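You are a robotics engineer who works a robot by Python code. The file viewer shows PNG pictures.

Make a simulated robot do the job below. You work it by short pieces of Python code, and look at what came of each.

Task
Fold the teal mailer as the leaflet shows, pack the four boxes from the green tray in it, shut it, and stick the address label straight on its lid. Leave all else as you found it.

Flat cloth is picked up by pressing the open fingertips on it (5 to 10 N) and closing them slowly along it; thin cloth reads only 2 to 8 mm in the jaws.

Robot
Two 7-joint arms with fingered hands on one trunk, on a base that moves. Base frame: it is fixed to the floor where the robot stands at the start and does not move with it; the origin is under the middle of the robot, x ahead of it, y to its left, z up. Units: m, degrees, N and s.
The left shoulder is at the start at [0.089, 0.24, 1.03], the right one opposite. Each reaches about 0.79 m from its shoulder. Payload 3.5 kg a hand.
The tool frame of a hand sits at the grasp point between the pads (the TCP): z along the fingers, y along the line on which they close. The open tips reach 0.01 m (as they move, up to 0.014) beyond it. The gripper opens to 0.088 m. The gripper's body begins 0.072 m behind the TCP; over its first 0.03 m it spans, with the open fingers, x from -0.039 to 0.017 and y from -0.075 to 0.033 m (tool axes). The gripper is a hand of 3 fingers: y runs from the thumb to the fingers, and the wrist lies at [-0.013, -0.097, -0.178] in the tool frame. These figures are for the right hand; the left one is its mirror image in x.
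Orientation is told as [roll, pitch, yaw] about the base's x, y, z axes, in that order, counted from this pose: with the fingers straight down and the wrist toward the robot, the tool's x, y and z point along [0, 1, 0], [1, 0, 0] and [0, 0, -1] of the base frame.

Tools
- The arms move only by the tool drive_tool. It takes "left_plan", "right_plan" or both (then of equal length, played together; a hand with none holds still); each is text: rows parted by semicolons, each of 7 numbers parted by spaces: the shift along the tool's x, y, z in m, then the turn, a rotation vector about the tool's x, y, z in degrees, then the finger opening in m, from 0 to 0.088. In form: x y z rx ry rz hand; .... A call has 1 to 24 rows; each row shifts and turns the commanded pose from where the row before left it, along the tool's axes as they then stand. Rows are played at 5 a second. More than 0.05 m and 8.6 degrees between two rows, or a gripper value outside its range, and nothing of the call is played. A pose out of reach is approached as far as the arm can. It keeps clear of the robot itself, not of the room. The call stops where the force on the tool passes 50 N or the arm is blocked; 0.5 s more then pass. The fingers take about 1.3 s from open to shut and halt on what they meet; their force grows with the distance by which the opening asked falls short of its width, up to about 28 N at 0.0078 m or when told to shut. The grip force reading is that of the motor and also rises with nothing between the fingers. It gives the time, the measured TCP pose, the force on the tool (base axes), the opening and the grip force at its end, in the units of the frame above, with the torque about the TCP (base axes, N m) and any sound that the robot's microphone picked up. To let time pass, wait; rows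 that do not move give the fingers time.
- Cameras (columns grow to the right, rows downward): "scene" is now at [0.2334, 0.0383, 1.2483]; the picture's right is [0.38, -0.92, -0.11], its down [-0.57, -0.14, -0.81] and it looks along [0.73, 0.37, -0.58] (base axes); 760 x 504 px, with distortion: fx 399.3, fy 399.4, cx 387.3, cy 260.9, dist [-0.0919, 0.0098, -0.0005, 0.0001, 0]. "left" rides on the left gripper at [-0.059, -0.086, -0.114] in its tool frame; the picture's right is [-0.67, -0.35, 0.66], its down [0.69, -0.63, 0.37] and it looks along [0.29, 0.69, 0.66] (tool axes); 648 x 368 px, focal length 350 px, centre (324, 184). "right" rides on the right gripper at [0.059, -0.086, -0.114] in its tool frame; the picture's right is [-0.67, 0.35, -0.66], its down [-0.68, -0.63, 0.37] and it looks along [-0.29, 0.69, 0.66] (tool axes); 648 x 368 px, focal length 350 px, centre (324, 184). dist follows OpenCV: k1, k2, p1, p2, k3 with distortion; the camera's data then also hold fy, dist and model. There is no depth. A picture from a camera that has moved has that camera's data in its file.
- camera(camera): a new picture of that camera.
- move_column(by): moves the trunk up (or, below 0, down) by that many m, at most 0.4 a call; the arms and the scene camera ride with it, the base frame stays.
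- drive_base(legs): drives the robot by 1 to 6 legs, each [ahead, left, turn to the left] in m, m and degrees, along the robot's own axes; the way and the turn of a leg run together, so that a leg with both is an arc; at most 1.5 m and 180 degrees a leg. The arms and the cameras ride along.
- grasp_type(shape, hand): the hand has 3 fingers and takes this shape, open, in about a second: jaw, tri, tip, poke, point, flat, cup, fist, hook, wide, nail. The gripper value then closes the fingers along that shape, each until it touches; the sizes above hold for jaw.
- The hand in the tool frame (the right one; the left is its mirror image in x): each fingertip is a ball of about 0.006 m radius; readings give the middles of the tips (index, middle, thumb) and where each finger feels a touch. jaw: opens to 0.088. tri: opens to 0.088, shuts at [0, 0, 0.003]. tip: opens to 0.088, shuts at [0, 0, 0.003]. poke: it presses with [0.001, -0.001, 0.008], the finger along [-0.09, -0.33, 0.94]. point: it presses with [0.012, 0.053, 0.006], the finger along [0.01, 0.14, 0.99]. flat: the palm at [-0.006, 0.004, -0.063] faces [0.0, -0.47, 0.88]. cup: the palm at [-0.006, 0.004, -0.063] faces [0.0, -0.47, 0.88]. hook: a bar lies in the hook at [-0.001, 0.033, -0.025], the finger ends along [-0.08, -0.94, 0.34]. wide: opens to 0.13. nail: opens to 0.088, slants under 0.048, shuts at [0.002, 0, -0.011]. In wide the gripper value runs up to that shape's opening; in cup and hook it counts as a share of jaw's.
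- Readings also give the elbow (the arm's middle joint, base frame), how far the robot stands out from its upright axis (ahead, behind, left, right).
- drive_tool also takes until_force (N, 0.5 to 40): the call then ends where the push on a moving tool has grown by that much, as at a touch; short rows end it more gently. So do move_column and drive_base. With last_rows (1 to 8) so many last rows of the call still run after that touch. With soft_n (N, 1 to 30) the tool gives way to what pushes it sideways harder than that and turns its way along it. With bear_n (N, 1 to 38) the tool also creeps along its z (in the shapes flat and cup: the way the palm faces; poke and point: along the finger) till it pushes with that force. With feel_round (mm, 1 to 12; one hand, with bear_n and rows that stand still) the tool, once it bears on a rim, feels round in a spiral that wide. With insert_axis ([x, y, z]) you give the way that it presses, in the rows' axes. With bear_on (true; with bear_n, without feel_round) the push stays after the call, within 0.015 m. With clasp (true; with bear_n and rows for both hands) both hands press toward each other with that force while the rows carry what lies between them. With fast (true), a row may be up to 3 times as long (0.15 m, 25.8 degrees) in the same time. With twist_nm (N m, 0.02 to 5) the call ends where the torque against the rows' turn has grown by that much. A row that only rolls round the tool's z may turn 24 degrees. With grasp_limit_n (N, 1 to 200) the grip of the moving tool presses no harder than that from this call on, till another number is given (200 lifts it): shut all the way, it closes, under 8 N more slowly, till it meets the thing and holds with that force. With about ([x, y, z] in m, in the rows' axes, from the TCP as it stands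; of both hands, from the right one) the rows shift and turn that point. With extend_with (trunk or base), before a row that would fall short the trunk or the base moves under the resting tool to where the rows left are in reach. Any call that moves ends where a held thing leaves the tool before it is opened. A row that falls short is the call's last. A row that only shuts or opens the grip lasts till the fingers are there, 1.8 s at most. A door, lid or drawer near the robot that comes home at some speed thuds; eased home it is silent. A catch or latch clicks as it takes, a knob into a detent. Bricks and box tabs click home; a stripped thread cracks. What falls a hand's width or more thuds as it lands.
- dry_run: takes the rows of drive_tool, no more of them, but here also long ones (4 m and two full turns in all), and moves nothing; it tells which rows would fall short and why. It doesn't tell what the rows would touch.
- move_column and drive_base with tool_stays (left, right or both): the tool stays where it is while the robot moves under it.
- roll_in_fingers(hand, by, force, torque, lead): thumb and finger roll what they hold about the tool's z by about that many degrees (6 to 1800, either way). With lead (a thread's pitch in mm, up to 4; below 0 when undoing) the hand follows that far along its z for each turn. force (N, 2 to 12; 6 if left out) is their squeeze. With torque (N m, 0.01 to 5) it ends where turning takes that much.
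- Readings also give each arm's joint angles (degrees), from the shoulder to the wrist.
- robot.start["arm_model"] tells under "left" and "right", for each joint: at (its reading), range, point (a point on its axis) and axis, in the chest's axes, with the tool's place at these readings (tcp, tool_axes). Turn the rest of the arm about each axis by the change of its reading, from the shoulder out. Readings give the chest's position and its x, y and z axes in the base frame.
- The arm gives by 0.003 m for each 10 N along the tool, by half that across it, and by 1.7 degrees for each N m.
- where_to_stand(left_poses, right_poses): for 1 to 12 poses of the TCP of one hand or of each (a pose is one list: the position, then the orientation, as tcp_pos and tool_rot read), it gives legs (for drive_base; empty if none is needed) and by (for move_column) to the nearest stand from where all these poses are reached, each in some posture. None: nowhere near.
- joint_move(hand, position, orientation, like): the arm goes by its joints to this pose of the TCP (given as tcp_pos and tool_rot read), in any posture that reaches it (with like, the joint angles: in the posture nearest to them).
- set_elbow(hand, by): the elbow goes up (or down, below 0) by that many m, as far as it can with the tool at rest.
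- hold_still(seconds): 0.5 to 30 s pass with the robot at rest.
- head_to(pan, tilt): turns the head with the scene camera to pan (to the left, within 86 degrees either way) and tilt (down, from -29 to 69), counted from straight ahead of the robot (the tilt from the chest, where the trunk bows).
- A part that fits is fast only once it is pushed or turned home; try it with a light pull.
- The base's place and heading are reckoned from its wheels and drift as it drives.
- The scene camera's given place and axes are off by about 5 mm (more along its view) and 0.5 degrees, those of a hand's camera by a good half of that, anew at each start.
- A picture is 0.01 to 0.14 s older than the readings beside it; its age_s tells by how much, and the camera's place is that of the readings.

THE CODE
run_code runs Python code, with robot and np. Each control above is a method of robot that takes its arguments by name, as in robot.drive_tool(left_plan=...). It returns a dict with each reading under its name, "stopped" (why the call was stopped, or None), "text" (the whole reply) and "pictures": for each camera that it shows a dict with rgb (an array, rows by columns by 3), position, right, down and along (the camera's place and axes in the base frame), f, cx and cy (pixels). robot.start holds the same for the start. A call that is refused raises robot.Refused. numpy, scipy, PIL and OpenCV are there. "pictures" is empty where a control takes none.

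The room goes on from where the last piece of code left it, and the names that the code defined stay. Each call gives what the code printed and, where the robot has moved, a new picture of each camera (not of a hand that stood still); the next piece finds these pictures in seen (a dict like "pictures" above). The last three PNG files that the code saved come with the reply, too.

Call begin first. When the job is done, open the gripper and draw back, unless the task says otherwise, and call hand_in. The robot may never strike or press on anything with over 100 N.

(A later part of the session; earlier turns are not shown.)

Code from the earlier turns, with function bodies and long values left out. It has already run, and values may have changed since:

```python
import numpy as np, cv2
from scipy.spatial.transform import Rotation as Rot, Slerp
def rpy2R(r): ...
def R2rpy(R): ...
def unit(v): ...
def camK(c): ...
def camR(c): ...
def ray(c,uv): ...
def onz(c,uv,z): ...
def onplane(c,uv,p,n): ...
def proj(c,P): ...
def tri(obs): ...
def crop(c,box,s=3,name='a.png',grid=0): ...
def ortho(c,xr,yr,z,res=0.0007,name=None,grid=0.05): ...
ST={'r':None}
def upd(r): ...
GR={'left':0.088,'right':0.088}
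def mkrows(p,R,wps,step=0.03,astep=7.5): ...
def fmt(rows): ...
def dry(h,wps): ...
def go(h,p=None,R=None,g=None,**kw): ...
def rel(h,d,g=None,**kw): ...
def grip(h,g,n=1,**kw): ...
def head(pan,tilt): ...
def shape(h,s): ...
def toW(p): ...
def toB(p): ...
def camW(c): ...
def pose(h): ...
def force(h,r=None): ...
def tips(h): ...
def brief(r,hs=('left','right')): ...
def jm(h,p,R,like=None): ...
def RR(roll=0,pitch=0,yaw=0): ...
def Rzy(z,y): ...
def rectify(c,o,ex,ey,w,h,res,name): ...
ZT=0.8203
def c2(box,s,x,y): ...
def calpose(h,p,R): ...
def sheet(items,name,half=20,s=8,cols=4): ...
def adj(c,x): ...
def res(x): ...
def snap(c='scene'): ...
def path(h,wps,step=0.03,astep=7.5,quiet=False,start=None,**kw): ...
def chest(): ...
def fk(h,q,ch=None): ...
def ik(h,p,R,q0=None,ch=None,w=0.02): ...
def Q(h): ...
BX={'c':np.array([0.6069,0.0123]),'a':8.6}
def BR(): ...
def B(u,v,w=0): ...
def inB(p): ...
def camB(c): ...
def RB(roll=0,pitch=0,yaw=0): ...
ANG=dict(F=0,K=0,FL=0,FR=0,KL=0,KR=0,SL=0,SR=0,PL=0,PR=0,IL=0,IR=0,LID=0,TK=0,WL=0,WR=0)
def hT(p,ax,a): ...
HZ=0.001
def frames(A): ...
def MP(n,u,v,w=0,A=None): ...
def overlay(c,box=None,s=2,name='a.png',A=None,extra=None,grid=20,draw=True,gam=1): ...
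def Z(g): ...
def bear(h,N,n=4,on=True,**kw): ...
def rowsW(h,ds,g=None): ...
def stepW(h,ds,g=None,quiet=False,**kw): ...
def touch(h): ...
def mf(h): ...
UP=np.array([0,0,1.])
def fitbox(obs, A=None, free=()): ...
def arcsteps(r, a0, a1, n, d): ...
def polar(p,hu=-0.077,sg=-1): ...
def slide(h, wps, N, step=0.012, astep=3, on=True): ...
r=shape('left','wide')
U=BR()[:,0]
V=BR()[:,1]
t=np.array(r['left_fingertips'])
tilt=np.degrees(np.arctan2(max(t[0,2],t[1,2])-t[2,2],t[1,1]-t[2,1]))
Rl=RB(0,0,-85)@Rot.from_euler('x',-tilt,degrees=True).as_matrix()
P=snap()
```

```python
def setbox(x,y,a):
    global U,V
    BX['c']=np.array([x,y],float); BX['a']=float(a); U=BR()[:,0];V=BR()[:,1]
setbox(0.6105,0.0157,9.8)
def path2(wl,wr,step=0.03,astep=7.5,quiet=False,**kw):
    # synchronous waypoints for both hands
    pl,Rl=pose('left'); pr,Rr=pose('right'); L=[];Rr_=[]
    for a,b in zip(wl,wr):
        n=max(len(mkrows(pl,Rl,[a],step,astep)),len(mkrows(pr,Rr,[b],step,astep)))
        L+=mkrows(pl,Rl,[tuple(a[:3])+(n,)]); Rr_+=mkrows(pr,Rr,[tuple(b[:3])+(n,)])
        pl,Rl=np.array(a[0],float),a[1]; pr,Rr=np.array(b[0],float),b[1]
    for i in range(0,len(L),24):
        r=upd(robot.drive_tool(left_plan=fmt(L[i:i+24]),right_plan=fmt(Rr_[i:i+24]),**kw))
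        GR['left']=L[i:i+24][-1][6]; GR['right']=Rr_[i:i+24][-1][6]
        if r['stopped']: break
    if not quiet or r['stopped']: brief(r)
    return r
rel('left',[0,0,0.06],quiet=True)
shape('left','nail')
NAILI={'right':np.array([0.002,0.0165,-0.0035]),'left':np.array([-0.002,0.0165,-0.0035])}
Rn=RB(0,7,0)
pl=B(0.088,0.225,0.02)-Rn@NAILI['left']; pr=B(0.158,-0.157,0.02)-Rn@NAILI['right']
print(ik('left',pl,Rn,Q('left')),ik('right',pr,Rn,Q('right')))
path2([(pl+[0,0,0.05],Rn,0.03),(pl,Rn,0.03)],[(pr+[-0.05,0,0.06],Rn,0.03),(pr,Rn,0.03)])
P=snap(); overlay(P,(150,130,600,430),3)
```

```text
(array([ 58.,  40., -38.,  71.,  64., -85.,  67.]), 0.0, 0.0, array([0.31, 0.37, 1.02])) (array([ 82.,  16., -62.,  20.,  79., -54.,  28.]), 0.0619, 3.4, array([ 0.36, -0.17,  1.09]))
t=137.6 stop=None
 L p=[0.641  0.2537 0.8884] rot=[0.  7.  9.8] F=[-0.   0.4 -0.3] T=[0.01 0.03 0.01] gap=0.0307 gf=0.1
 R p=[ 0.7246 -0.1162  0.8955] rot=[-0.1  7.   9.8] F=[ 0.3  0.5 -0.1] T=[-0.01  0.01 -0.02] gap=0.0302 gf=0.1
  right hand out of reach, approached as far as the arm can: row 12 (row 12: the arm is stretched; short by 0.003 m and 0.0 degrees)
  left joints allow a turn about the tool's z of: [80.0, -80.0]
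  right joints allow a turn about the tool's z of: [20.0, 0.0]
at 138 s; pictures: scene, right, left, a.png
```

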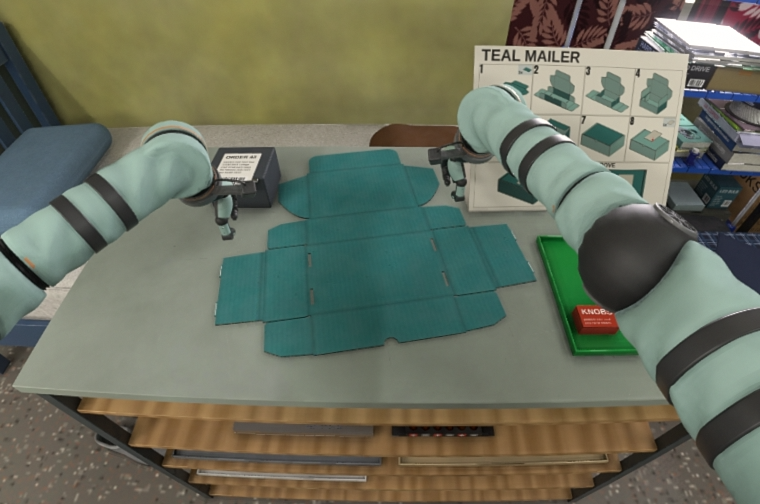

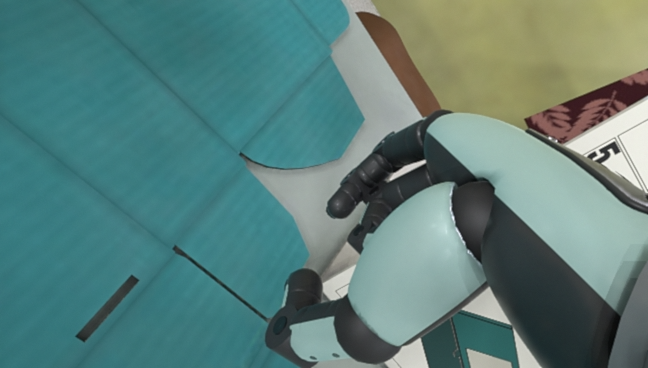

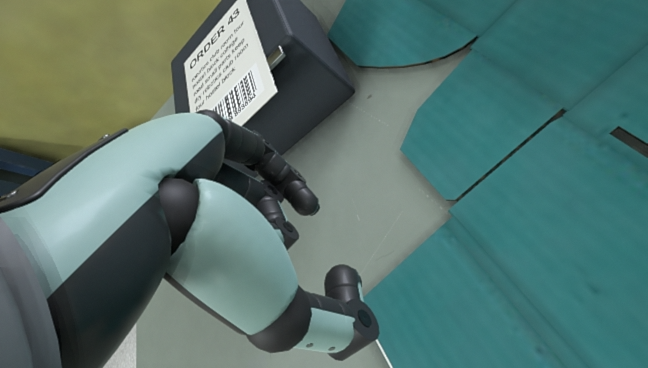

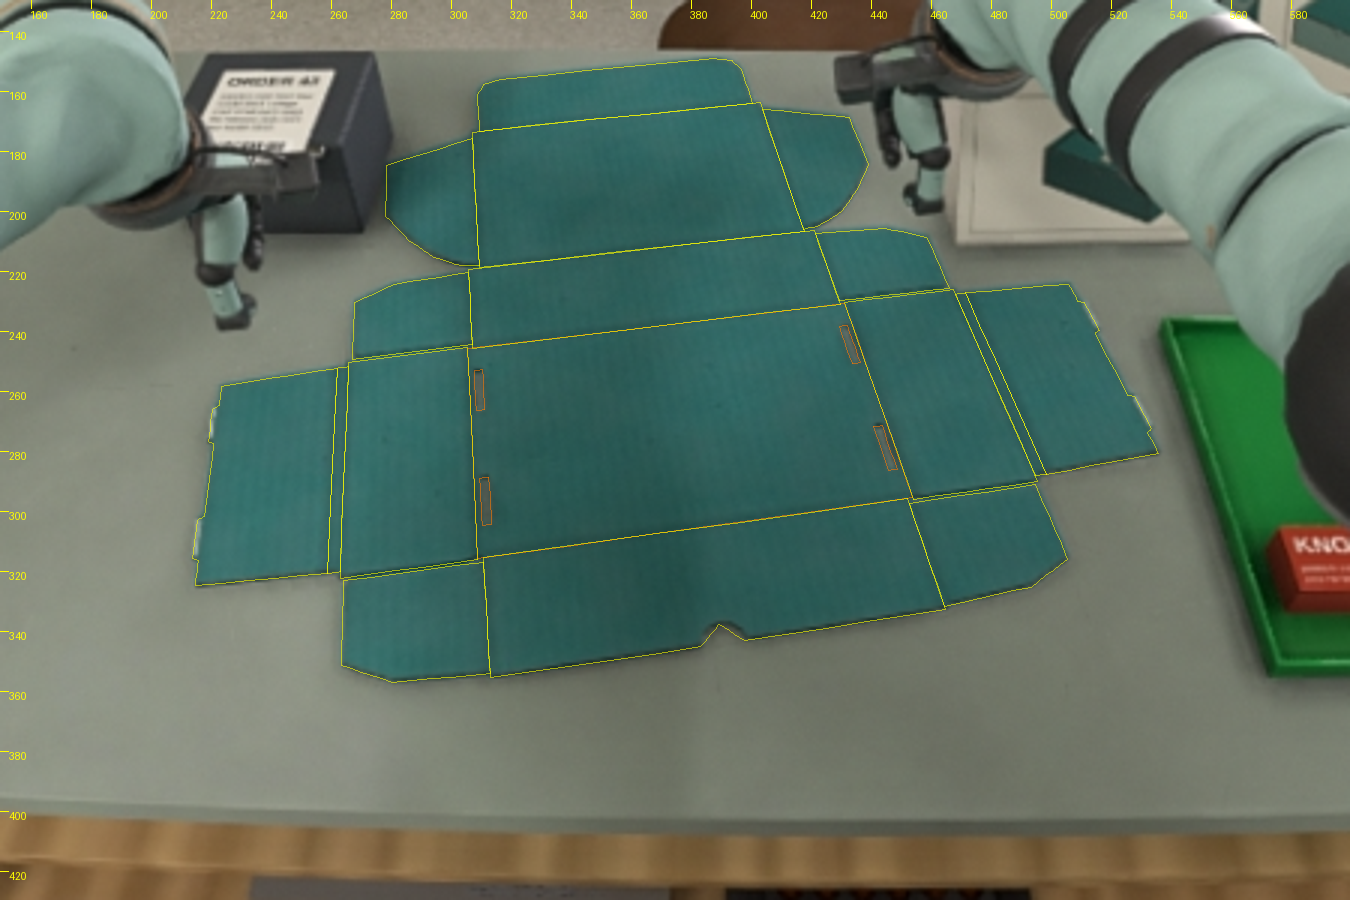

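```python
r=upd(robot.move_column(by=-0.1,tool_stays='both')); brief(r)
r=upd(robot.drive_base(legs=[[0.04,0,0]],tool_stays='both')); brief(r); print(chest(),r['robot x, y, heading'])
print(ik('right',pr,Rn,Q('right')))
path2([(pl,Rn,0.03)],[(pr,Rn,0.03)])
head(0,38)
P=snap(); overlay(P,(100,80,660,440),2)
C=snap('right'); overlay(C,None,2,'b.png')
```

```text
t=139.8 stop=None
 L p=[0.6409 0.252  0.8898] rot=[-0.1  6.9  9.7] F=[ 0.1 -0.1 -0.8] T=[0.   0.03 0.03] gap=0.0307 gf=0.1
 R p=[ 0.7222 -0.1168  0.8963] rot=[-0.2  6.9  9.8] F=[-0.8  0.5 -0.4] T=[-0.05  0.01  0.  ] gap=0.0302 gf=0.0
t=141.4 stop=None
 L p=[0.6405 0.2544 0.8892] rot=[-0.1  6.9  9.8] F=[-0.1  0.5 -0.1] T=[ 0.03 -0.01 -0.01] gap=0.0307 gf=0.2
 R p=[ 0.7231 -0.1153  0.8973] rot=[-0.2  6.9  9.9] F=[-0.5 -0.1  0.3] T=[ 0.06 -0.01  0.01] gap=0.0302 gf=0.0
(array([0.0979, 0.0015, 1.0386]), array([[ 0.9587, -0.0024,  0.2844],
       [ 0.0022,  1.    ,  0.0012],
       [-0.2845, -0.0005,  0.9587]])) [0.1252, -0.1005, 21.5]
(array([ 91.,  32., -48.,  51.,  80., -85.,  49.]), 0.0, 0.0, array([ 0.45, -0.28,  0.99]))
t=143.1 stop=None
 L p=[0.6427 0.2512 0.8394] rot=[-0.1  7.   9.8] F=[-0.3  0.4  0.5] T=[ 0.03 -0.04 -0.03] gap=0.0307 gf=0.1
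 R p=[ 0.7765 -0.1196  0.8403] rot=[-0.2  6.9  9.9] F=[-0.1 -0.4  0.3] T=[-0.01  0.   -0.01] gap=0.0302 gf=0.0
  left joints allow a turn about the tool's z of: [130.0, -60.0]
  right joints allow a turn about the tool's z of: [50.0, -40.0]
at 144 s; pictures: scene, right, left, a.png, b.png
```

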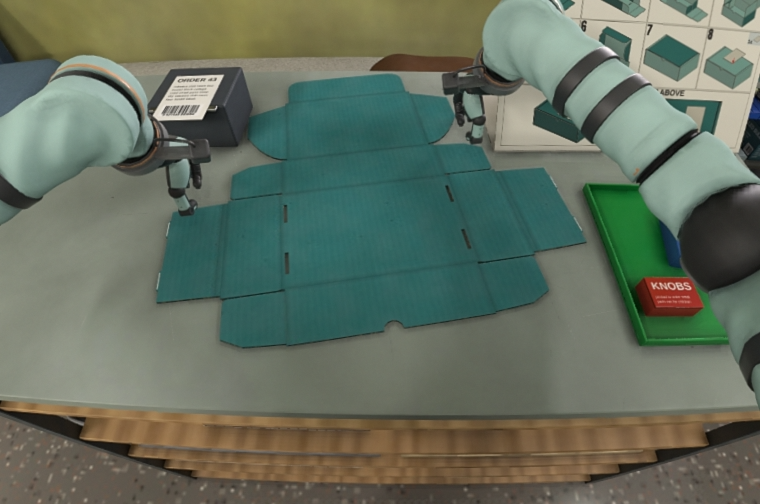

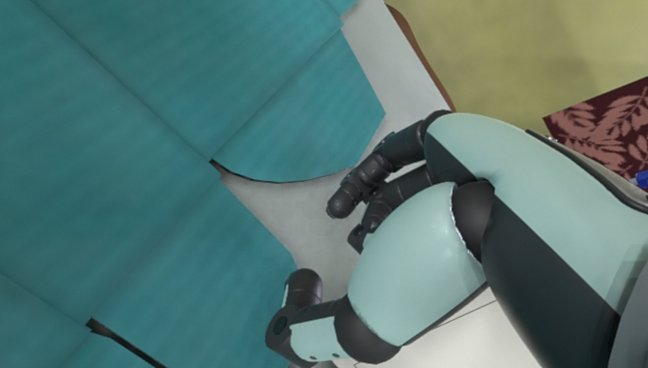

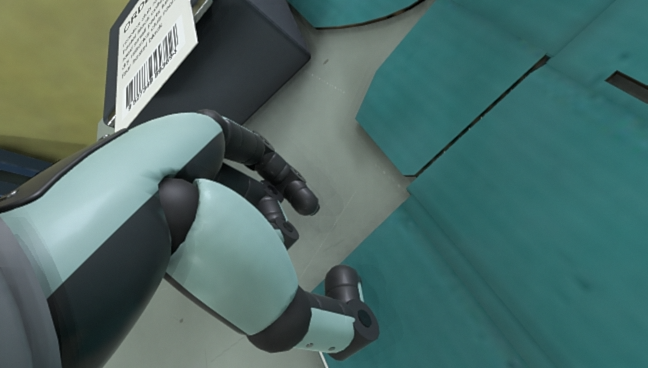

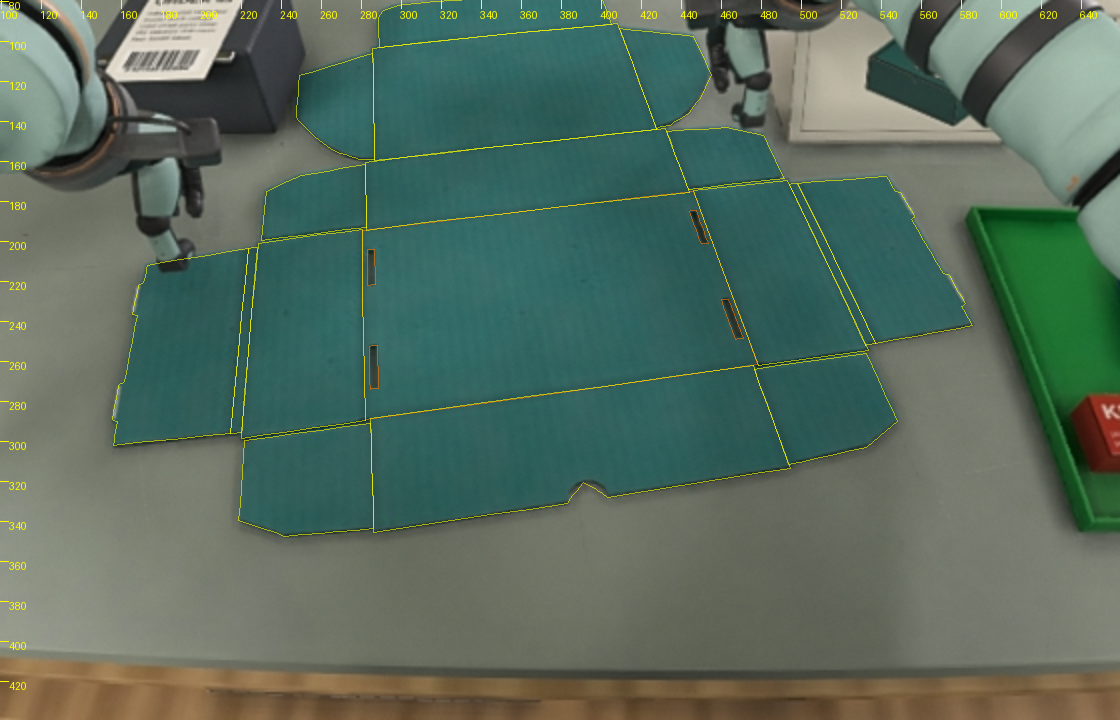

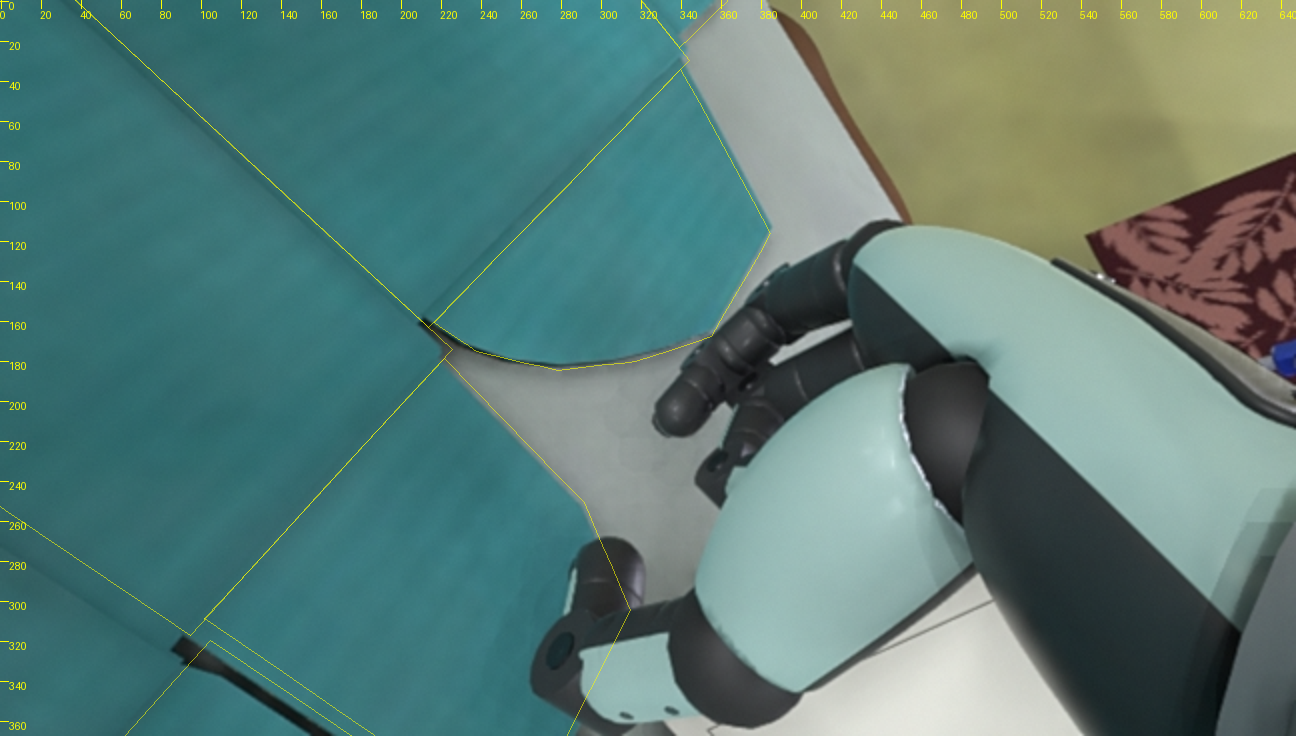

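```python
def nailpos(h):
    p,R=pose(h); return p+R@NAILI[h]
go('right',B(0.153,-0.147,0.012)-Rn@NAILI['right'],Rn,quiet=True)
stepW('right',[-UP*0.003]*7,until_force=2,quiet=True); print(inB(nailpos('right')),touch('right'),ST['r']['stopped'])
go('left',B(0.082,0.225,0.012)-Rn@NAILI['left'],Rn,quiet=True)
stepW('left',[-UP*0.003]*7,until_force=2,quiet=True); print(inB(nailpos('left')),touch('left'),ST['r']['stopped'])
def pull2(wps,cl,cr,N=1.5,step=0.01):
    zl=nailpos('left')[2]-ZT; zr=nailpos('right')[2]-ZT; WL=[];WR_=[]
    for x,y,a in wps:
        setbox(x,y,a); Rn=RB(0,7,0)
        WL.append((B(*cl,zl)-Rn@NAILI['left'],Rn,0.03)); WR_.append((B(*cr,zr)-Rn@NAILI['right'],Rn,0.03))
    return path2(WL,WR_,step=step,bear_n=N)
pull2([(0.6105,0.0157,9.8),(0.57,0.02,5.5)],(0.073,0.225),(0.144,-0.147))
P=snap(); overlay(P,(100,80,660,440),2)
```

```text
[ 0.1532 -0.1442 -0.0007] [array([ 0.1546, -0.1419, -0.0003]), None, None] stopped in row 6 (right hand): the force on the tool changed by as much as was asked; the commanded pose now lies on the row's line, as far along as the tool got
[ 0.0821  0.224  -0.0002] [array([0.0845, 0.2219, 0.0008]), None, None] stopped in row 6 (left hand): the force on the tool changed by as much as was asked; the commanded pose now lies on the row's line, as far along as the tool got
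t=151.5 stop=None
 L p=[0.6029 0.2518 0.8182] rot=[0.3 6.9 5.5] F=[ 0.5 -0.7  0.4] T=[ 0.01 -0.01 -0.04] gap=0.03 gf=0.1
 R p=[ 0.7098 -0.1168  0.8181] rot=[-0.1  6.7  5.6] F=[-0.5 -0.8  1.6] T=[ 0.01 -0.01 -0.01] gap=0.0297 gf=0.1
  left_touch: [[-0.0041, 0.0176, -0.0038], None, None]
  right_touch: [[0.0009, 0.0169, -0.007], None, None]
  left joints allow a turn about the tool's z of: [130.0, -60.0]
  right joints allow a turn about the tool's z of: [80.0, -80.0]
at 152 s; pictures: scene, right, left, a.png
```

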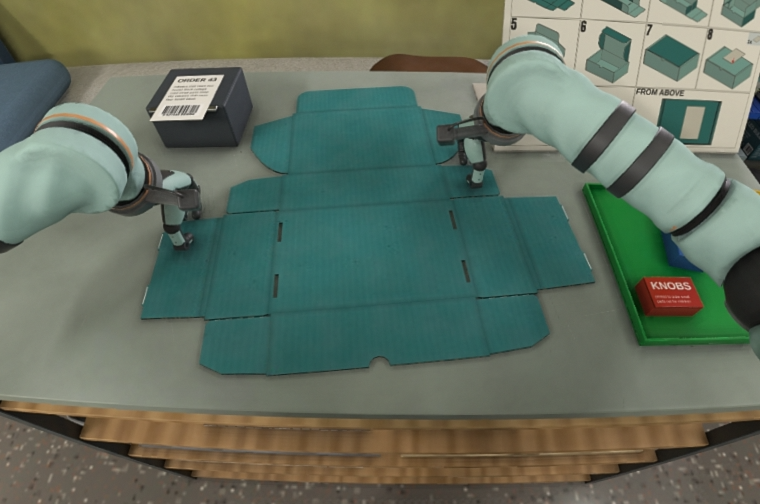

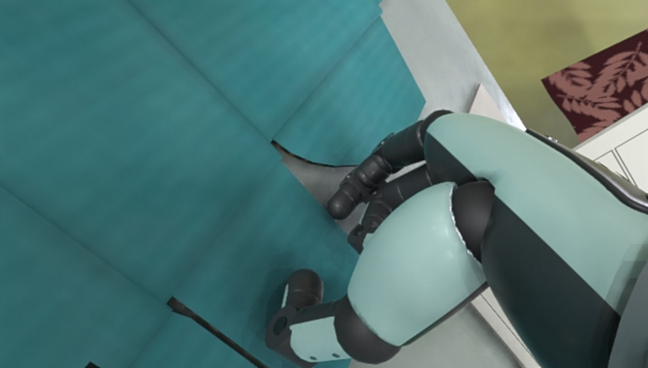

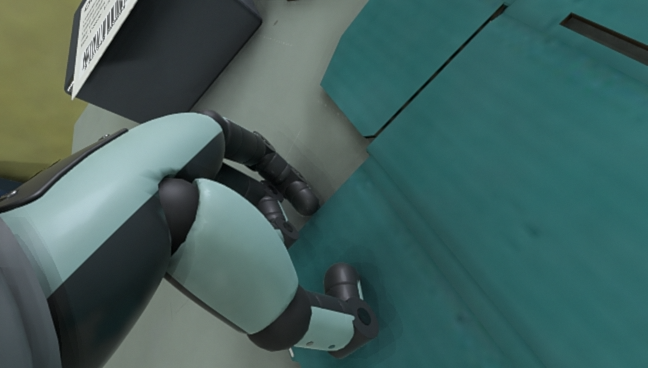

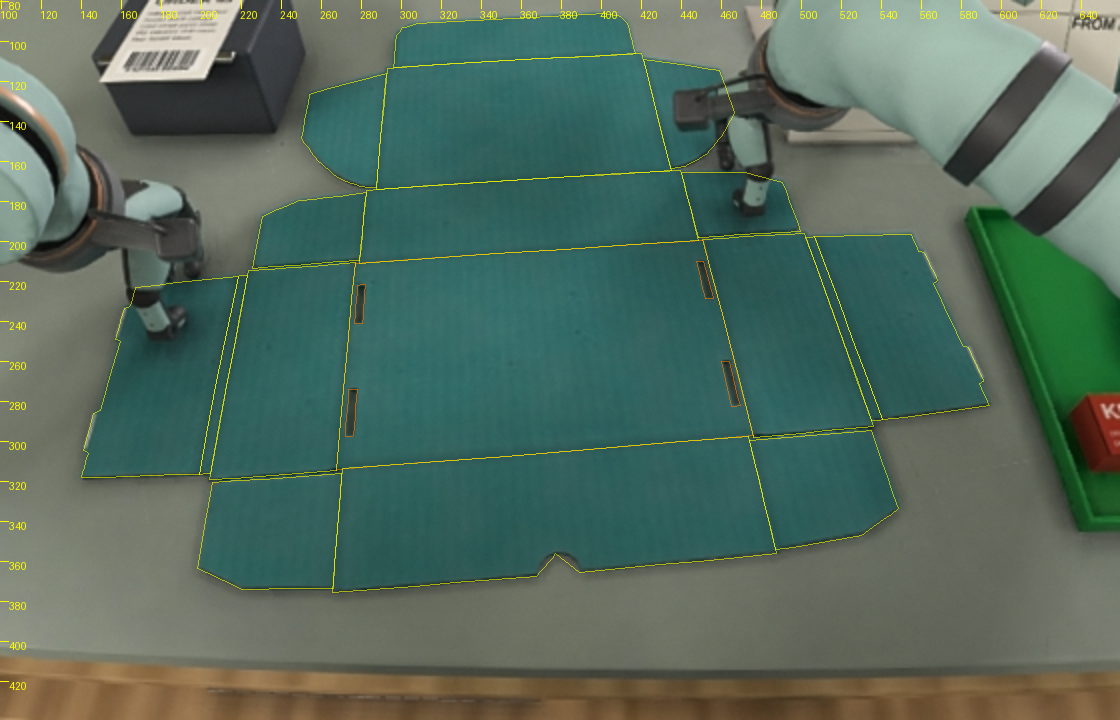

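```python
pull2([(0.53,0.03,2.5),(0.487,0.042,0)],(0.073,0.225),(0.144,-0.147))
print(inB(nailpos('left')),inB(nailpos('right')))
pl,Rl=pose('left');pr,Rr=pose('right')
path2([(pl+[0.01,0,0.003],Rl,0.03),(pl+[0.01,0.02,0.1],Rl,0.03)],[(pr+[0.008,0,0.003],Rr,0.03),(pr+[0.0,-0.06,0.1],Rr,0.03)],quiet=True)
r=upd(robot.drive_base(legs=[[-0.05,0.02,0]],tool_stays='both'))
r=upd(robot.move_column(by=0.12,tool_stays='both')); brief(r); print(chest())
head(2,48)
P=snap(); overlay(P,(100,80,660,440),2)
```

```text
t=154.0 stop=None
 L p=[0.5427 0.2687 0.8184] rot=[-0.1  7.2 -0.1] F=[-0.7  1.   0.4] T=[ 0.02 -0.03  0.02] gap=0.0293 gf=0.1
 R p=[ 0.6165 -0.1087  0.8194] rot=[-0.1  7.2 -0.2] F=[0.  0.9 0.8] T=[ 0.04 -0.04  0.  ] gap=0.0287 gf=0.0
  right_touch: [[0.0025, 0.0169, -0.0054], None, None]
  left joints allow a turn about the tool's z of: [120.0, -60.0]
  right joints allow a turn about the tool's z of: [90.0, -140.0]
[ 0.0725  0.2247 -0.0005] [ 0.1464 -0.1487  0.0005]
t=160.3 stop=None
 L p=[0.5536 0.2872 0.9179] rot=[ 0.   7.3 -0.1] F=[ 0.1  0.5 -0.2] T=[-0.04  0.04  0.01] gap=0.0284 gf=0.1
 R p=[ 0.6135 -0.168   0.9176] rot=[-0.1  7.3 -0.2] F=[-0.2  0.1  0.5] T=[ 0.03 -0.    0.03] gap=0.031 gf=0.1
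(array([-0.001 ,  0.0214,  1.1692]), array([[ 0.9929, -0.0024,  0.1193],
       [ 0.0023,  1.    ,  0.0006],
       [-0.1192, -0.0003,  0.9929]]))
at 161 s; pictures: scene, right, left, a.png
```

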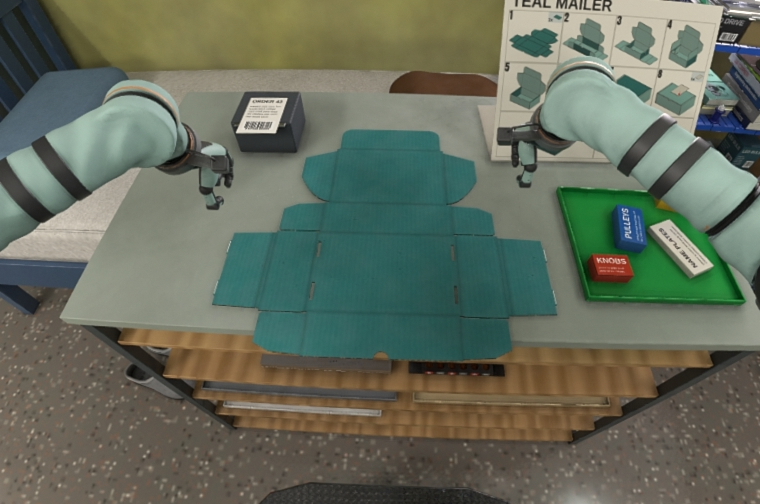

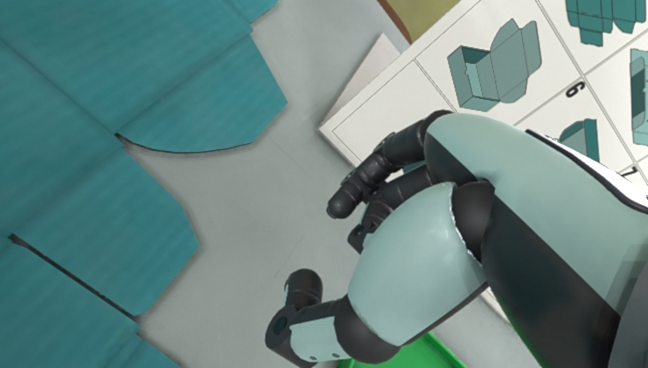

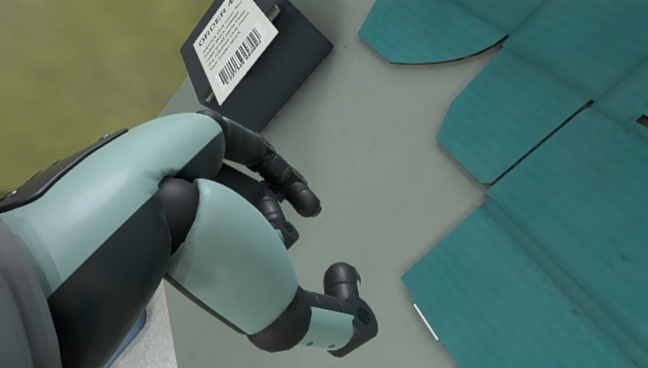

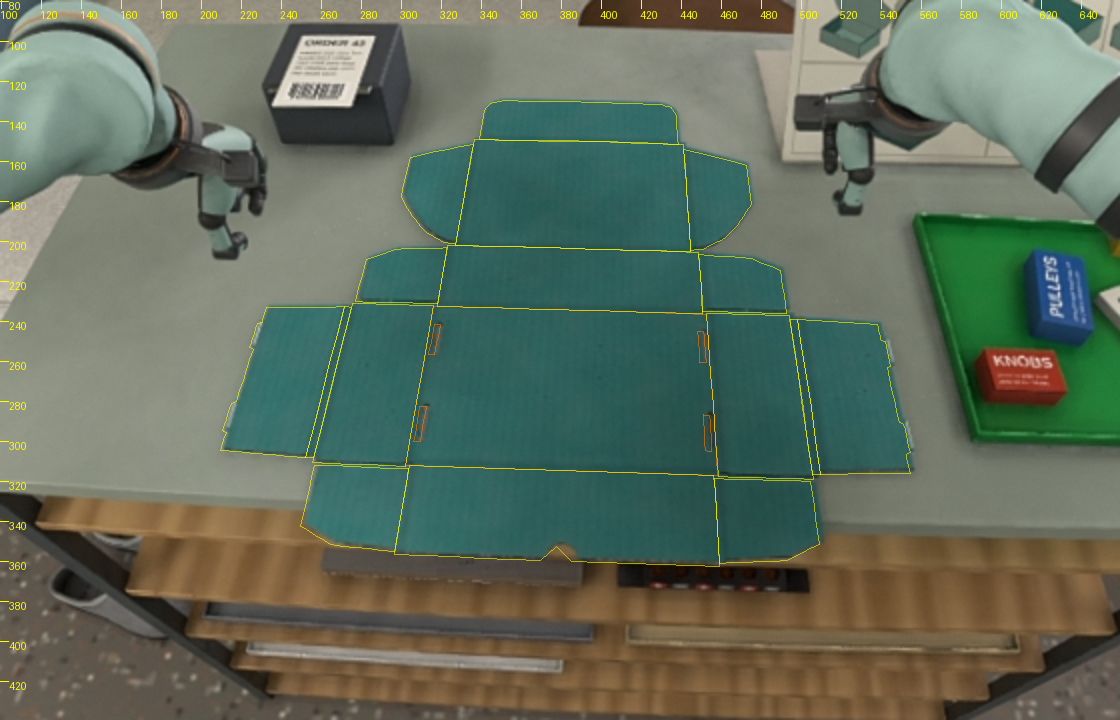

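```python
setbox(0.4878,0.041,0)
shape('left','jaw')
def TX(a): return Rot.from_euler('x',a,degrees=True).as_matrix()
def holdat(h,u,v,yaw,N=10,g=0.088,tilt=-1.5,via=0.1):
    R=RB(0,0,yaw)@TX(tilt)
    r=path(h,([(B(u,v,via),R,g)] if via else [])+[(B(u,v,0.022),R,g)],quiet=True)
    print('over',inB(pose(h)[0]),Q(h))
    stepW(h,[-UP*0.004]*6,until_force=3,quiet=True)
    return bear(h,N,n=5)
Rr=RB(0,-25,0); th=np.array([0.0005,-0.028,-0.011])
print(ik('left',B(0,0.045,0.01),RB(0,0,-80),Q('left')),ik('right',B(-0.17,-0.06,-0.012)-Rr@th,Rr,Q('right')))
r=path('right',[([0.40,-0.1,0.93],RB(0,-10,0),0.044),(B(-0.175,-0.06,0.04)-Rr@th,Rr,0.044)])
print(r['right_fingertips'],Q('right'))
holdat('left',0.0,0.045,-80,12)
```

```text
(array([ 50.,  34., -44.,  86.,  96., -76., -15.]), 0.0, 0.0, array([0.27, 0.38, 1.  ])) (array([  29.,   27.,  -76.,  123.,    4., -115.,  120.]), 0.0, 0.0, array([ 0.17, -0.32,  0.91]))
t=165.3 stop=None
 R p=[ 0.3425 -0.0174  0.8633] rot=[ -0.1 -24.9  -0.2] F=[ 0.8 -0.7  0.5] T=[-0.01  0.03  0.01] gap=0.0446 gf=0.0
  right joints allow a turn about the tool's z of: [60.0, -180.0]
[[0.0002, 0.0279, -0.012], [-0.0074, -0.003, -0.0387], [0.0004, -0.0286, -0.0111]] [  42.3   28.3  -81.3  132.1   27.6 -139.   138.6]
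over [-0.0003  0.0451  0.0217] [ 53.1  38.3 -48.9  88.7  99.3 -70.8 -15.2]
t=171.0 stop=None
 L p=[0.4886 0.0856 0.8314] rot=[  0.2  -2.  -79.6] F=[ 0.3  2.1 13.6] T=[-0.21 -0.11  0.01] gap=0.0816 gf=0.0
  left_mean force: [-0.44, 1.26, 10.34]
  left_still pressing with: 12
  left_touch: [None, [0.0079, 0.0522, 0.0086], [-0.0009, -0.0536, 0.0064]]
  right_mean force: [0.0, -0.31, 0.24]
  left joints allow a turn about the tool's z of: [210.0, -140.0]
at 171 s; pictures: scene, right, left
```

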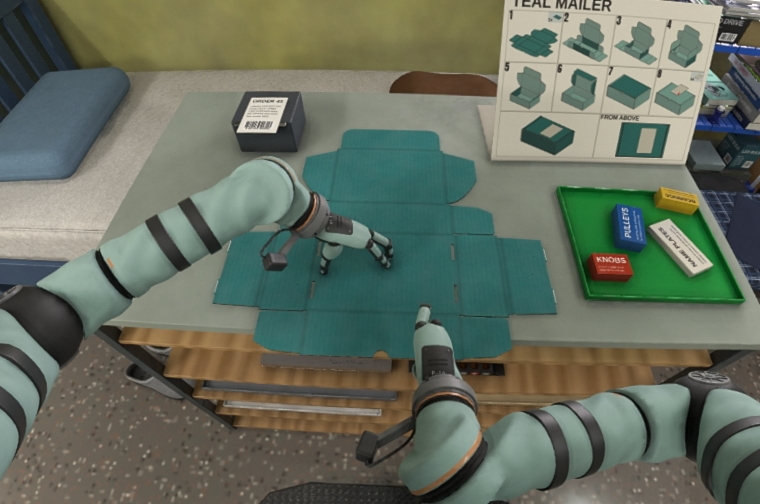

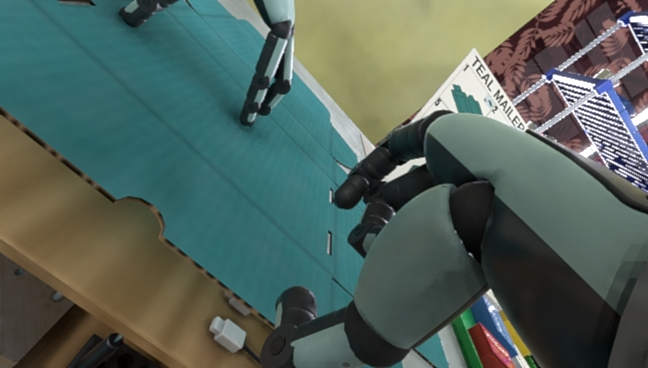

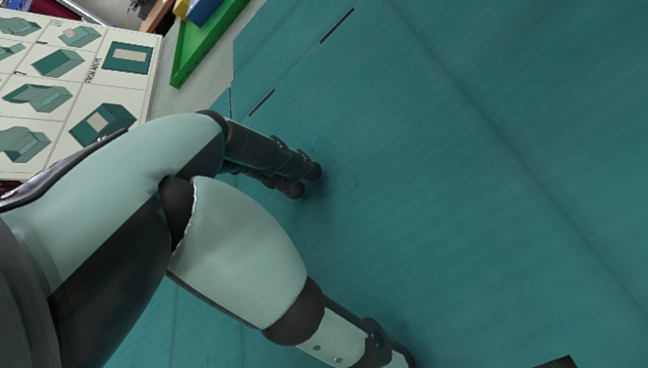

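```python
th=np.array([0.0004,-0.0286,-0.0111])
def fw(a,r=0.060,off=0.0075,v=-0.06):
    pit=np.interp(a,[0,30,90,130],[-25,-20,0,12]); R=RB(0,pit,0)
    return (MP('F',-0.077-r,v,-off,{'F':a})-R@th,R,0.044)
def still(h,n=3,quiet=True):
    r=upd(robot.drive_tool(**{h+'_plan':fmt([Z(GR[h])]*n)})); 
    if not quiet: brief(r,(h,))
    return r
path('right',[(B(-0.168,-0.06,-0.011)-Rr@th,Rr,0.044),(B(-0.137,-0.06,-0.011)-Rr@th,Rr,0.044)],step=0.012,until_force=4)
for a in (5,12,20,30,45,60):
    r=path('right',[fw(a)],step=0.008,astep=3,quiet=True); still('right',4)
    f=mf('right'); t=np.radians(a)
    print(a,inB(tips('right')[2]),f,'tan %.2f'%(f@[np.sin(t),0,np.cos(t)]),touch('right'),mf('left'))
    if r['stopped'] or np.linalg.norm(f)>10: break
ANG['F']=a; P=snap(); overlay(P,(200,150,580,400),3)
```

```text
t=177.4 stop=None
 R p=[ 0.3824 -0.0187  0.8083] rot=[ -0.  -24.9   0.1] F=[-0.4  0.1 -0.1] T=[ 0.01 -0.01  0.01] gap=0.0446 gf=0.0
  left_still pressing with: 12
  left_touch: [None, [0.008, 0.0524, 0.0094], [-0.0039, -0.0527, 0.0076]]
  right joints allow a turn about the tool's z of: [70.0, -210.0]
5 [-0.138  -0.061   0.0022] [-0.24  0.13 -2.07] tan -2.08 [None, None, array([-0.136 , -0.0608,  0.0056])] [-1.09  1.99 12.55]
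12 [-0.1389 -0.0609  0.0062] [ 1.01 -0.24 -2.98] tan -2.70 [None, None, array([-0.1379, -0.0608,  0.0095])] [-0.83  2.48 12.7 ]
20 [-0.136  -0.062   0.0131] [-0.73 -1.08 -4.22] tan -4.22 [None, None, array([-0.1348, -0.0617,  0.018 ])] [-0.53  2.24 12.55]
30 [-0.1325 -0.0593  0.0256] [-1.18 -1.79 -4.79] tan -4.74 [None, None, array([-0.1304, -0.0597,  0.029 ])] [ 0.19  2.2  12.17]
45 [-0.1253 -0.0603  0.0376] [-2.22 -1.86 -4.13] tan -4.49 [None, None, array([-0.1225, -0.0598,  0.041 ])] [ 1.54  1.22 12.07]
60 [-0.1124 -0.0586  0.052 ] [-2.35 -1.59 -4.16] tan -4.12 [None, None, array([-0.108 , -0.0587,  0.0542])] [ 1.69  0.36 11.17]
at 189 s; pictures: scene, right, left, a.png
```

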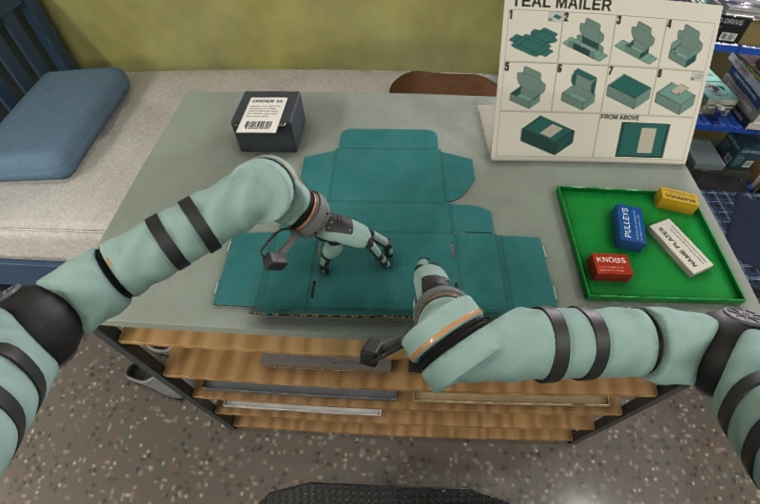

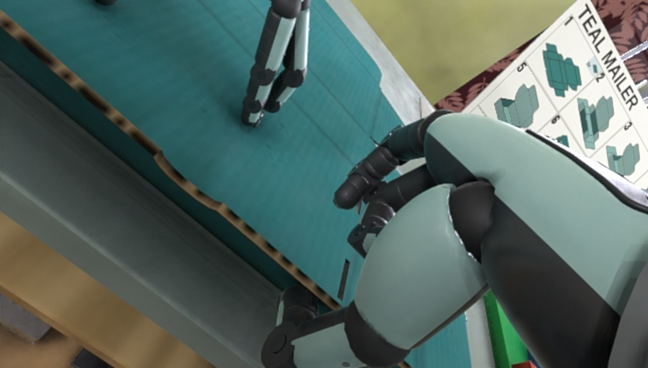

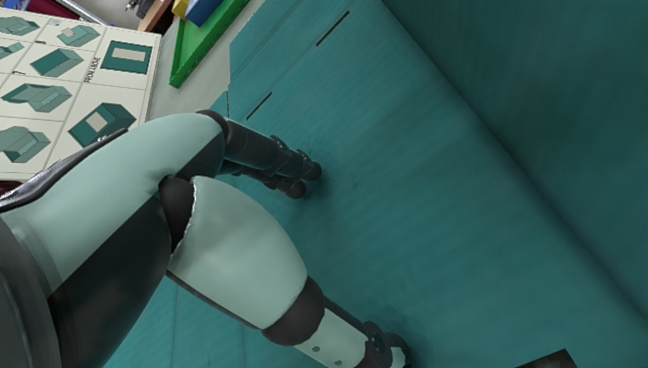

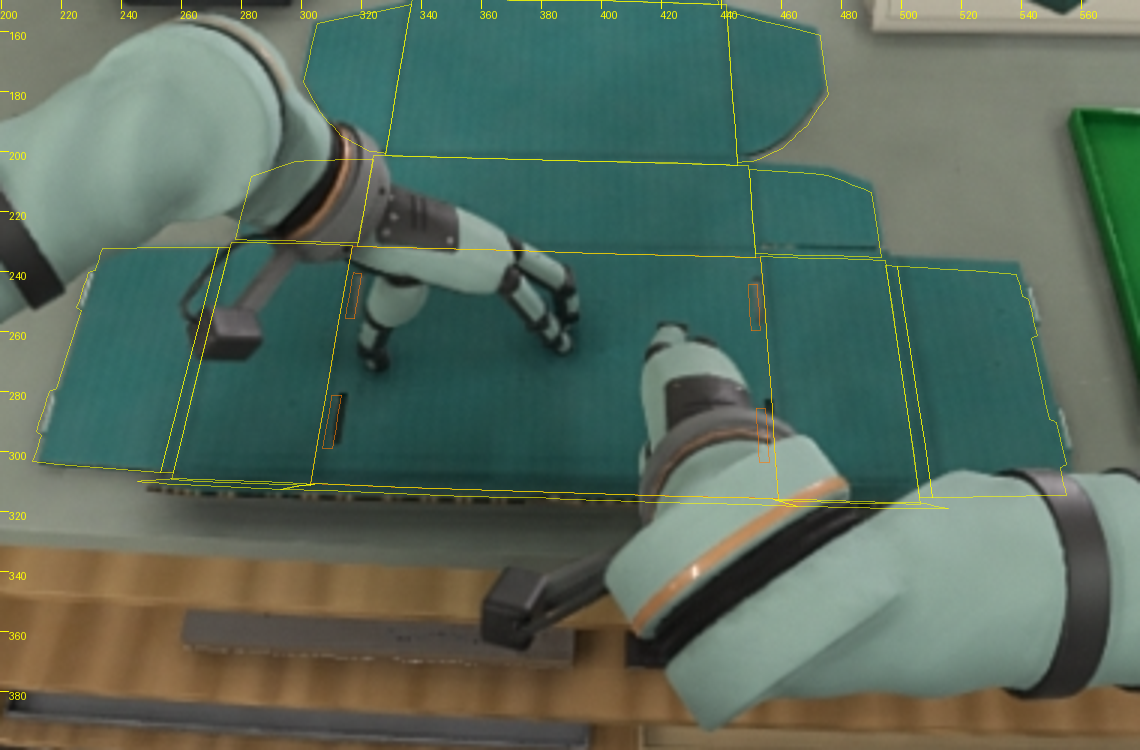

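```python
setbox(0.489,0.041,0.8)
for a in (75,90,102,112,100,90,80):
    r=path('right',[fw(a)],step=0.008,astep=3,quiet=True); still('right',4)
    f=mf('right'); t=np.radians(a)
    print(a,inB(tips('right')[2]),f,'tan %.2f'%(f@[np.sin(t),0,np.cos(t)]),touch('right'),mf('left'))
    if r['stopped'] or np.linalg.norm(f)>10: break
ANG['F']=88; P=snap(); overlay(P,(200,150,580,400),3)
```

```text
75 [-0.1009 -0.0622  0.0585] [-2.62 -0.04 -3.11] tan -3.34 [None, None, array([-0.0963, -0.062 ,  0.0603])] [ 2.4  -1.15 12.12]
90 [-0.0848 -0.0595  0.0622] [-3.86 -1.1  -0.54] tan -3.86 [None, None, array([-0.0799, -0.0604,  0.0613])] [ 2.96 -0.74 11.21]
102 [-0.0719 -0.0596  0.0626] [-3.43 -0.52  0.32] tan -3.42 [None, None, array([-0.0674, -0.0588,  0.0607])] [ 3.02 -0.42 11.11]
112 [-0.062  -0.0607  0.0617] [-3.13 -0.3   1.8 ] tan -3.58 [None, None, array([-0.0572, -0.0606,  0.0602])] [ 2.64 -1.05 11.28]
100 [-0.0741 -0.0617  0.0581] [-1.68 -0.32  0.61] tan -1.76 [None, None, array([-0.0695, -0.0617,  0.0582])] [ 2.28 -0.19 11.08]
90 [-0.0857 -0.0588  0.0619] [-0.89 -0.61 -0.57] tan -0.89 [None, None, array([-0.0797, -0.0586,  0.0634])] [ 2.58 -0.14 11.27]
80 [-0.0922 -0.0613  0.0579] [-0.7  -0.05  0.33] tan -0.63 [None, None, array([-0.0871, -0.061 ,  0.0589])] [ 2.33 -0.05 11.22]
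at 203 s; pictures: scene, right, a.png
```

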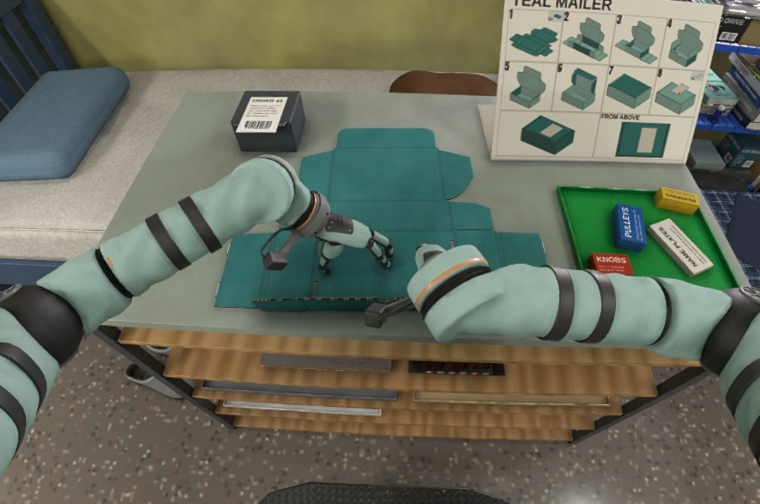

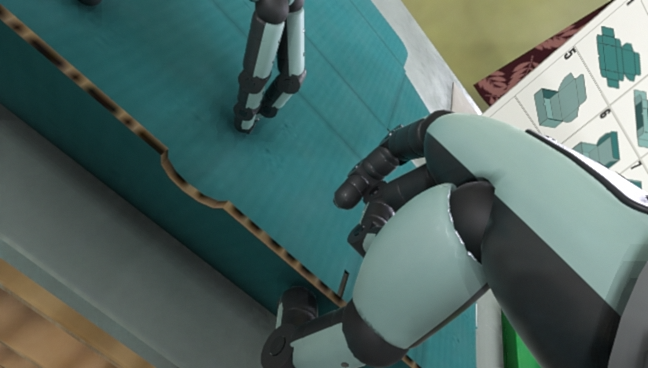

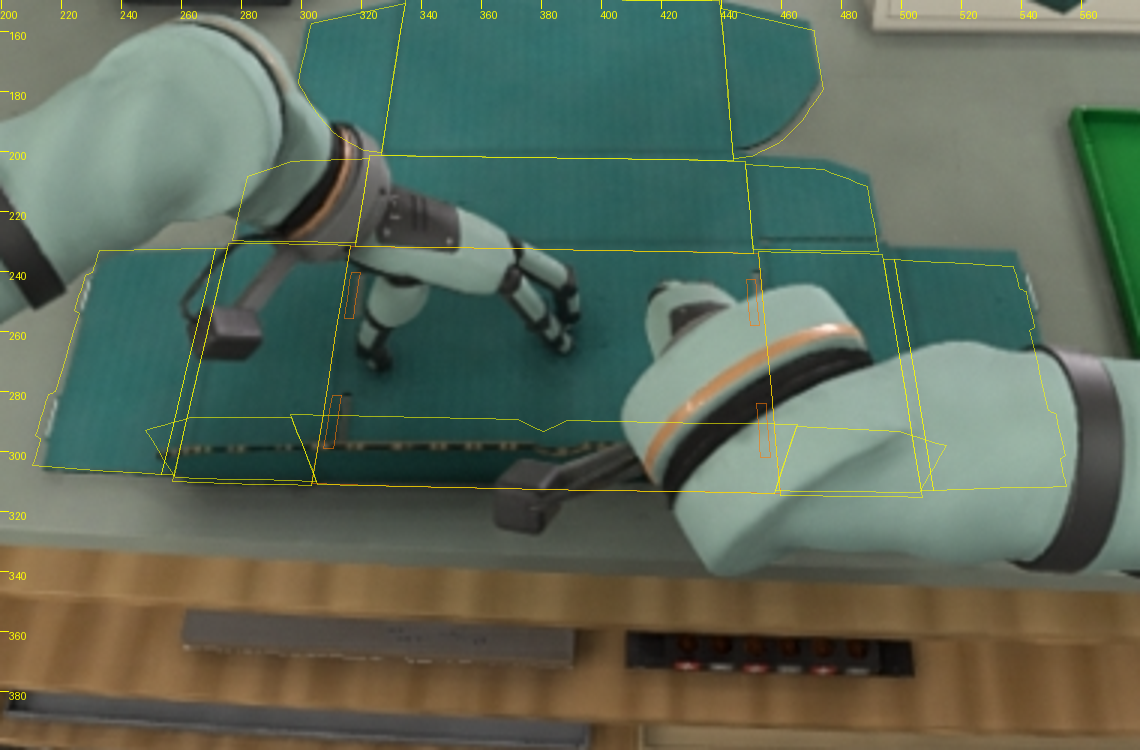

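```python
for a in (72,64,56):
    r=path('right',[fw(a)],step=0.008,astep=3,quiet=True); still('right',4)
    f=mf('right'); t=np.radians(a)
    print(a,inB(tips('right')[2]),f,'tan %.2f'%(f@[np.sin(t),0,np.cos(t)]),touch('right'),mf('left'))
    if touch('right') is None: break
p,R=pose('right')
path('right',[(p+[-0.01,0,0.06],R,0.044),(p+[-0.0,-0.15,0.09],RB(0,0,10),0.044)])
P=snap(); ANG['F']=66; overlay(P,(200,150,580,400),4)
```

```text
72 [-0.1039 -0.0606  0.0565] [-0.13  0.04  0.14] tan -0.08 None [ 2.43 -0.33 12.64]
t=209.3 stop=None
 R p=[ 0.4148 -0.1677  0.9587] rot=[ 0.2  0.1 11. ] F=[ 0.6 -0.2  0.5] T=[0.05 0.05 0.01] gap=0.0449 gf=0.1
  left_still pressing with: 12
  left_touch: [None, [0.0085, 0.0517, 0.0103], [-0.0053, -0.0511, 0.0068]]
  right joints allow a turn about the tool's z of: [40.0, -140.0]
at 209 s; pictures: scene, right, a.png
```

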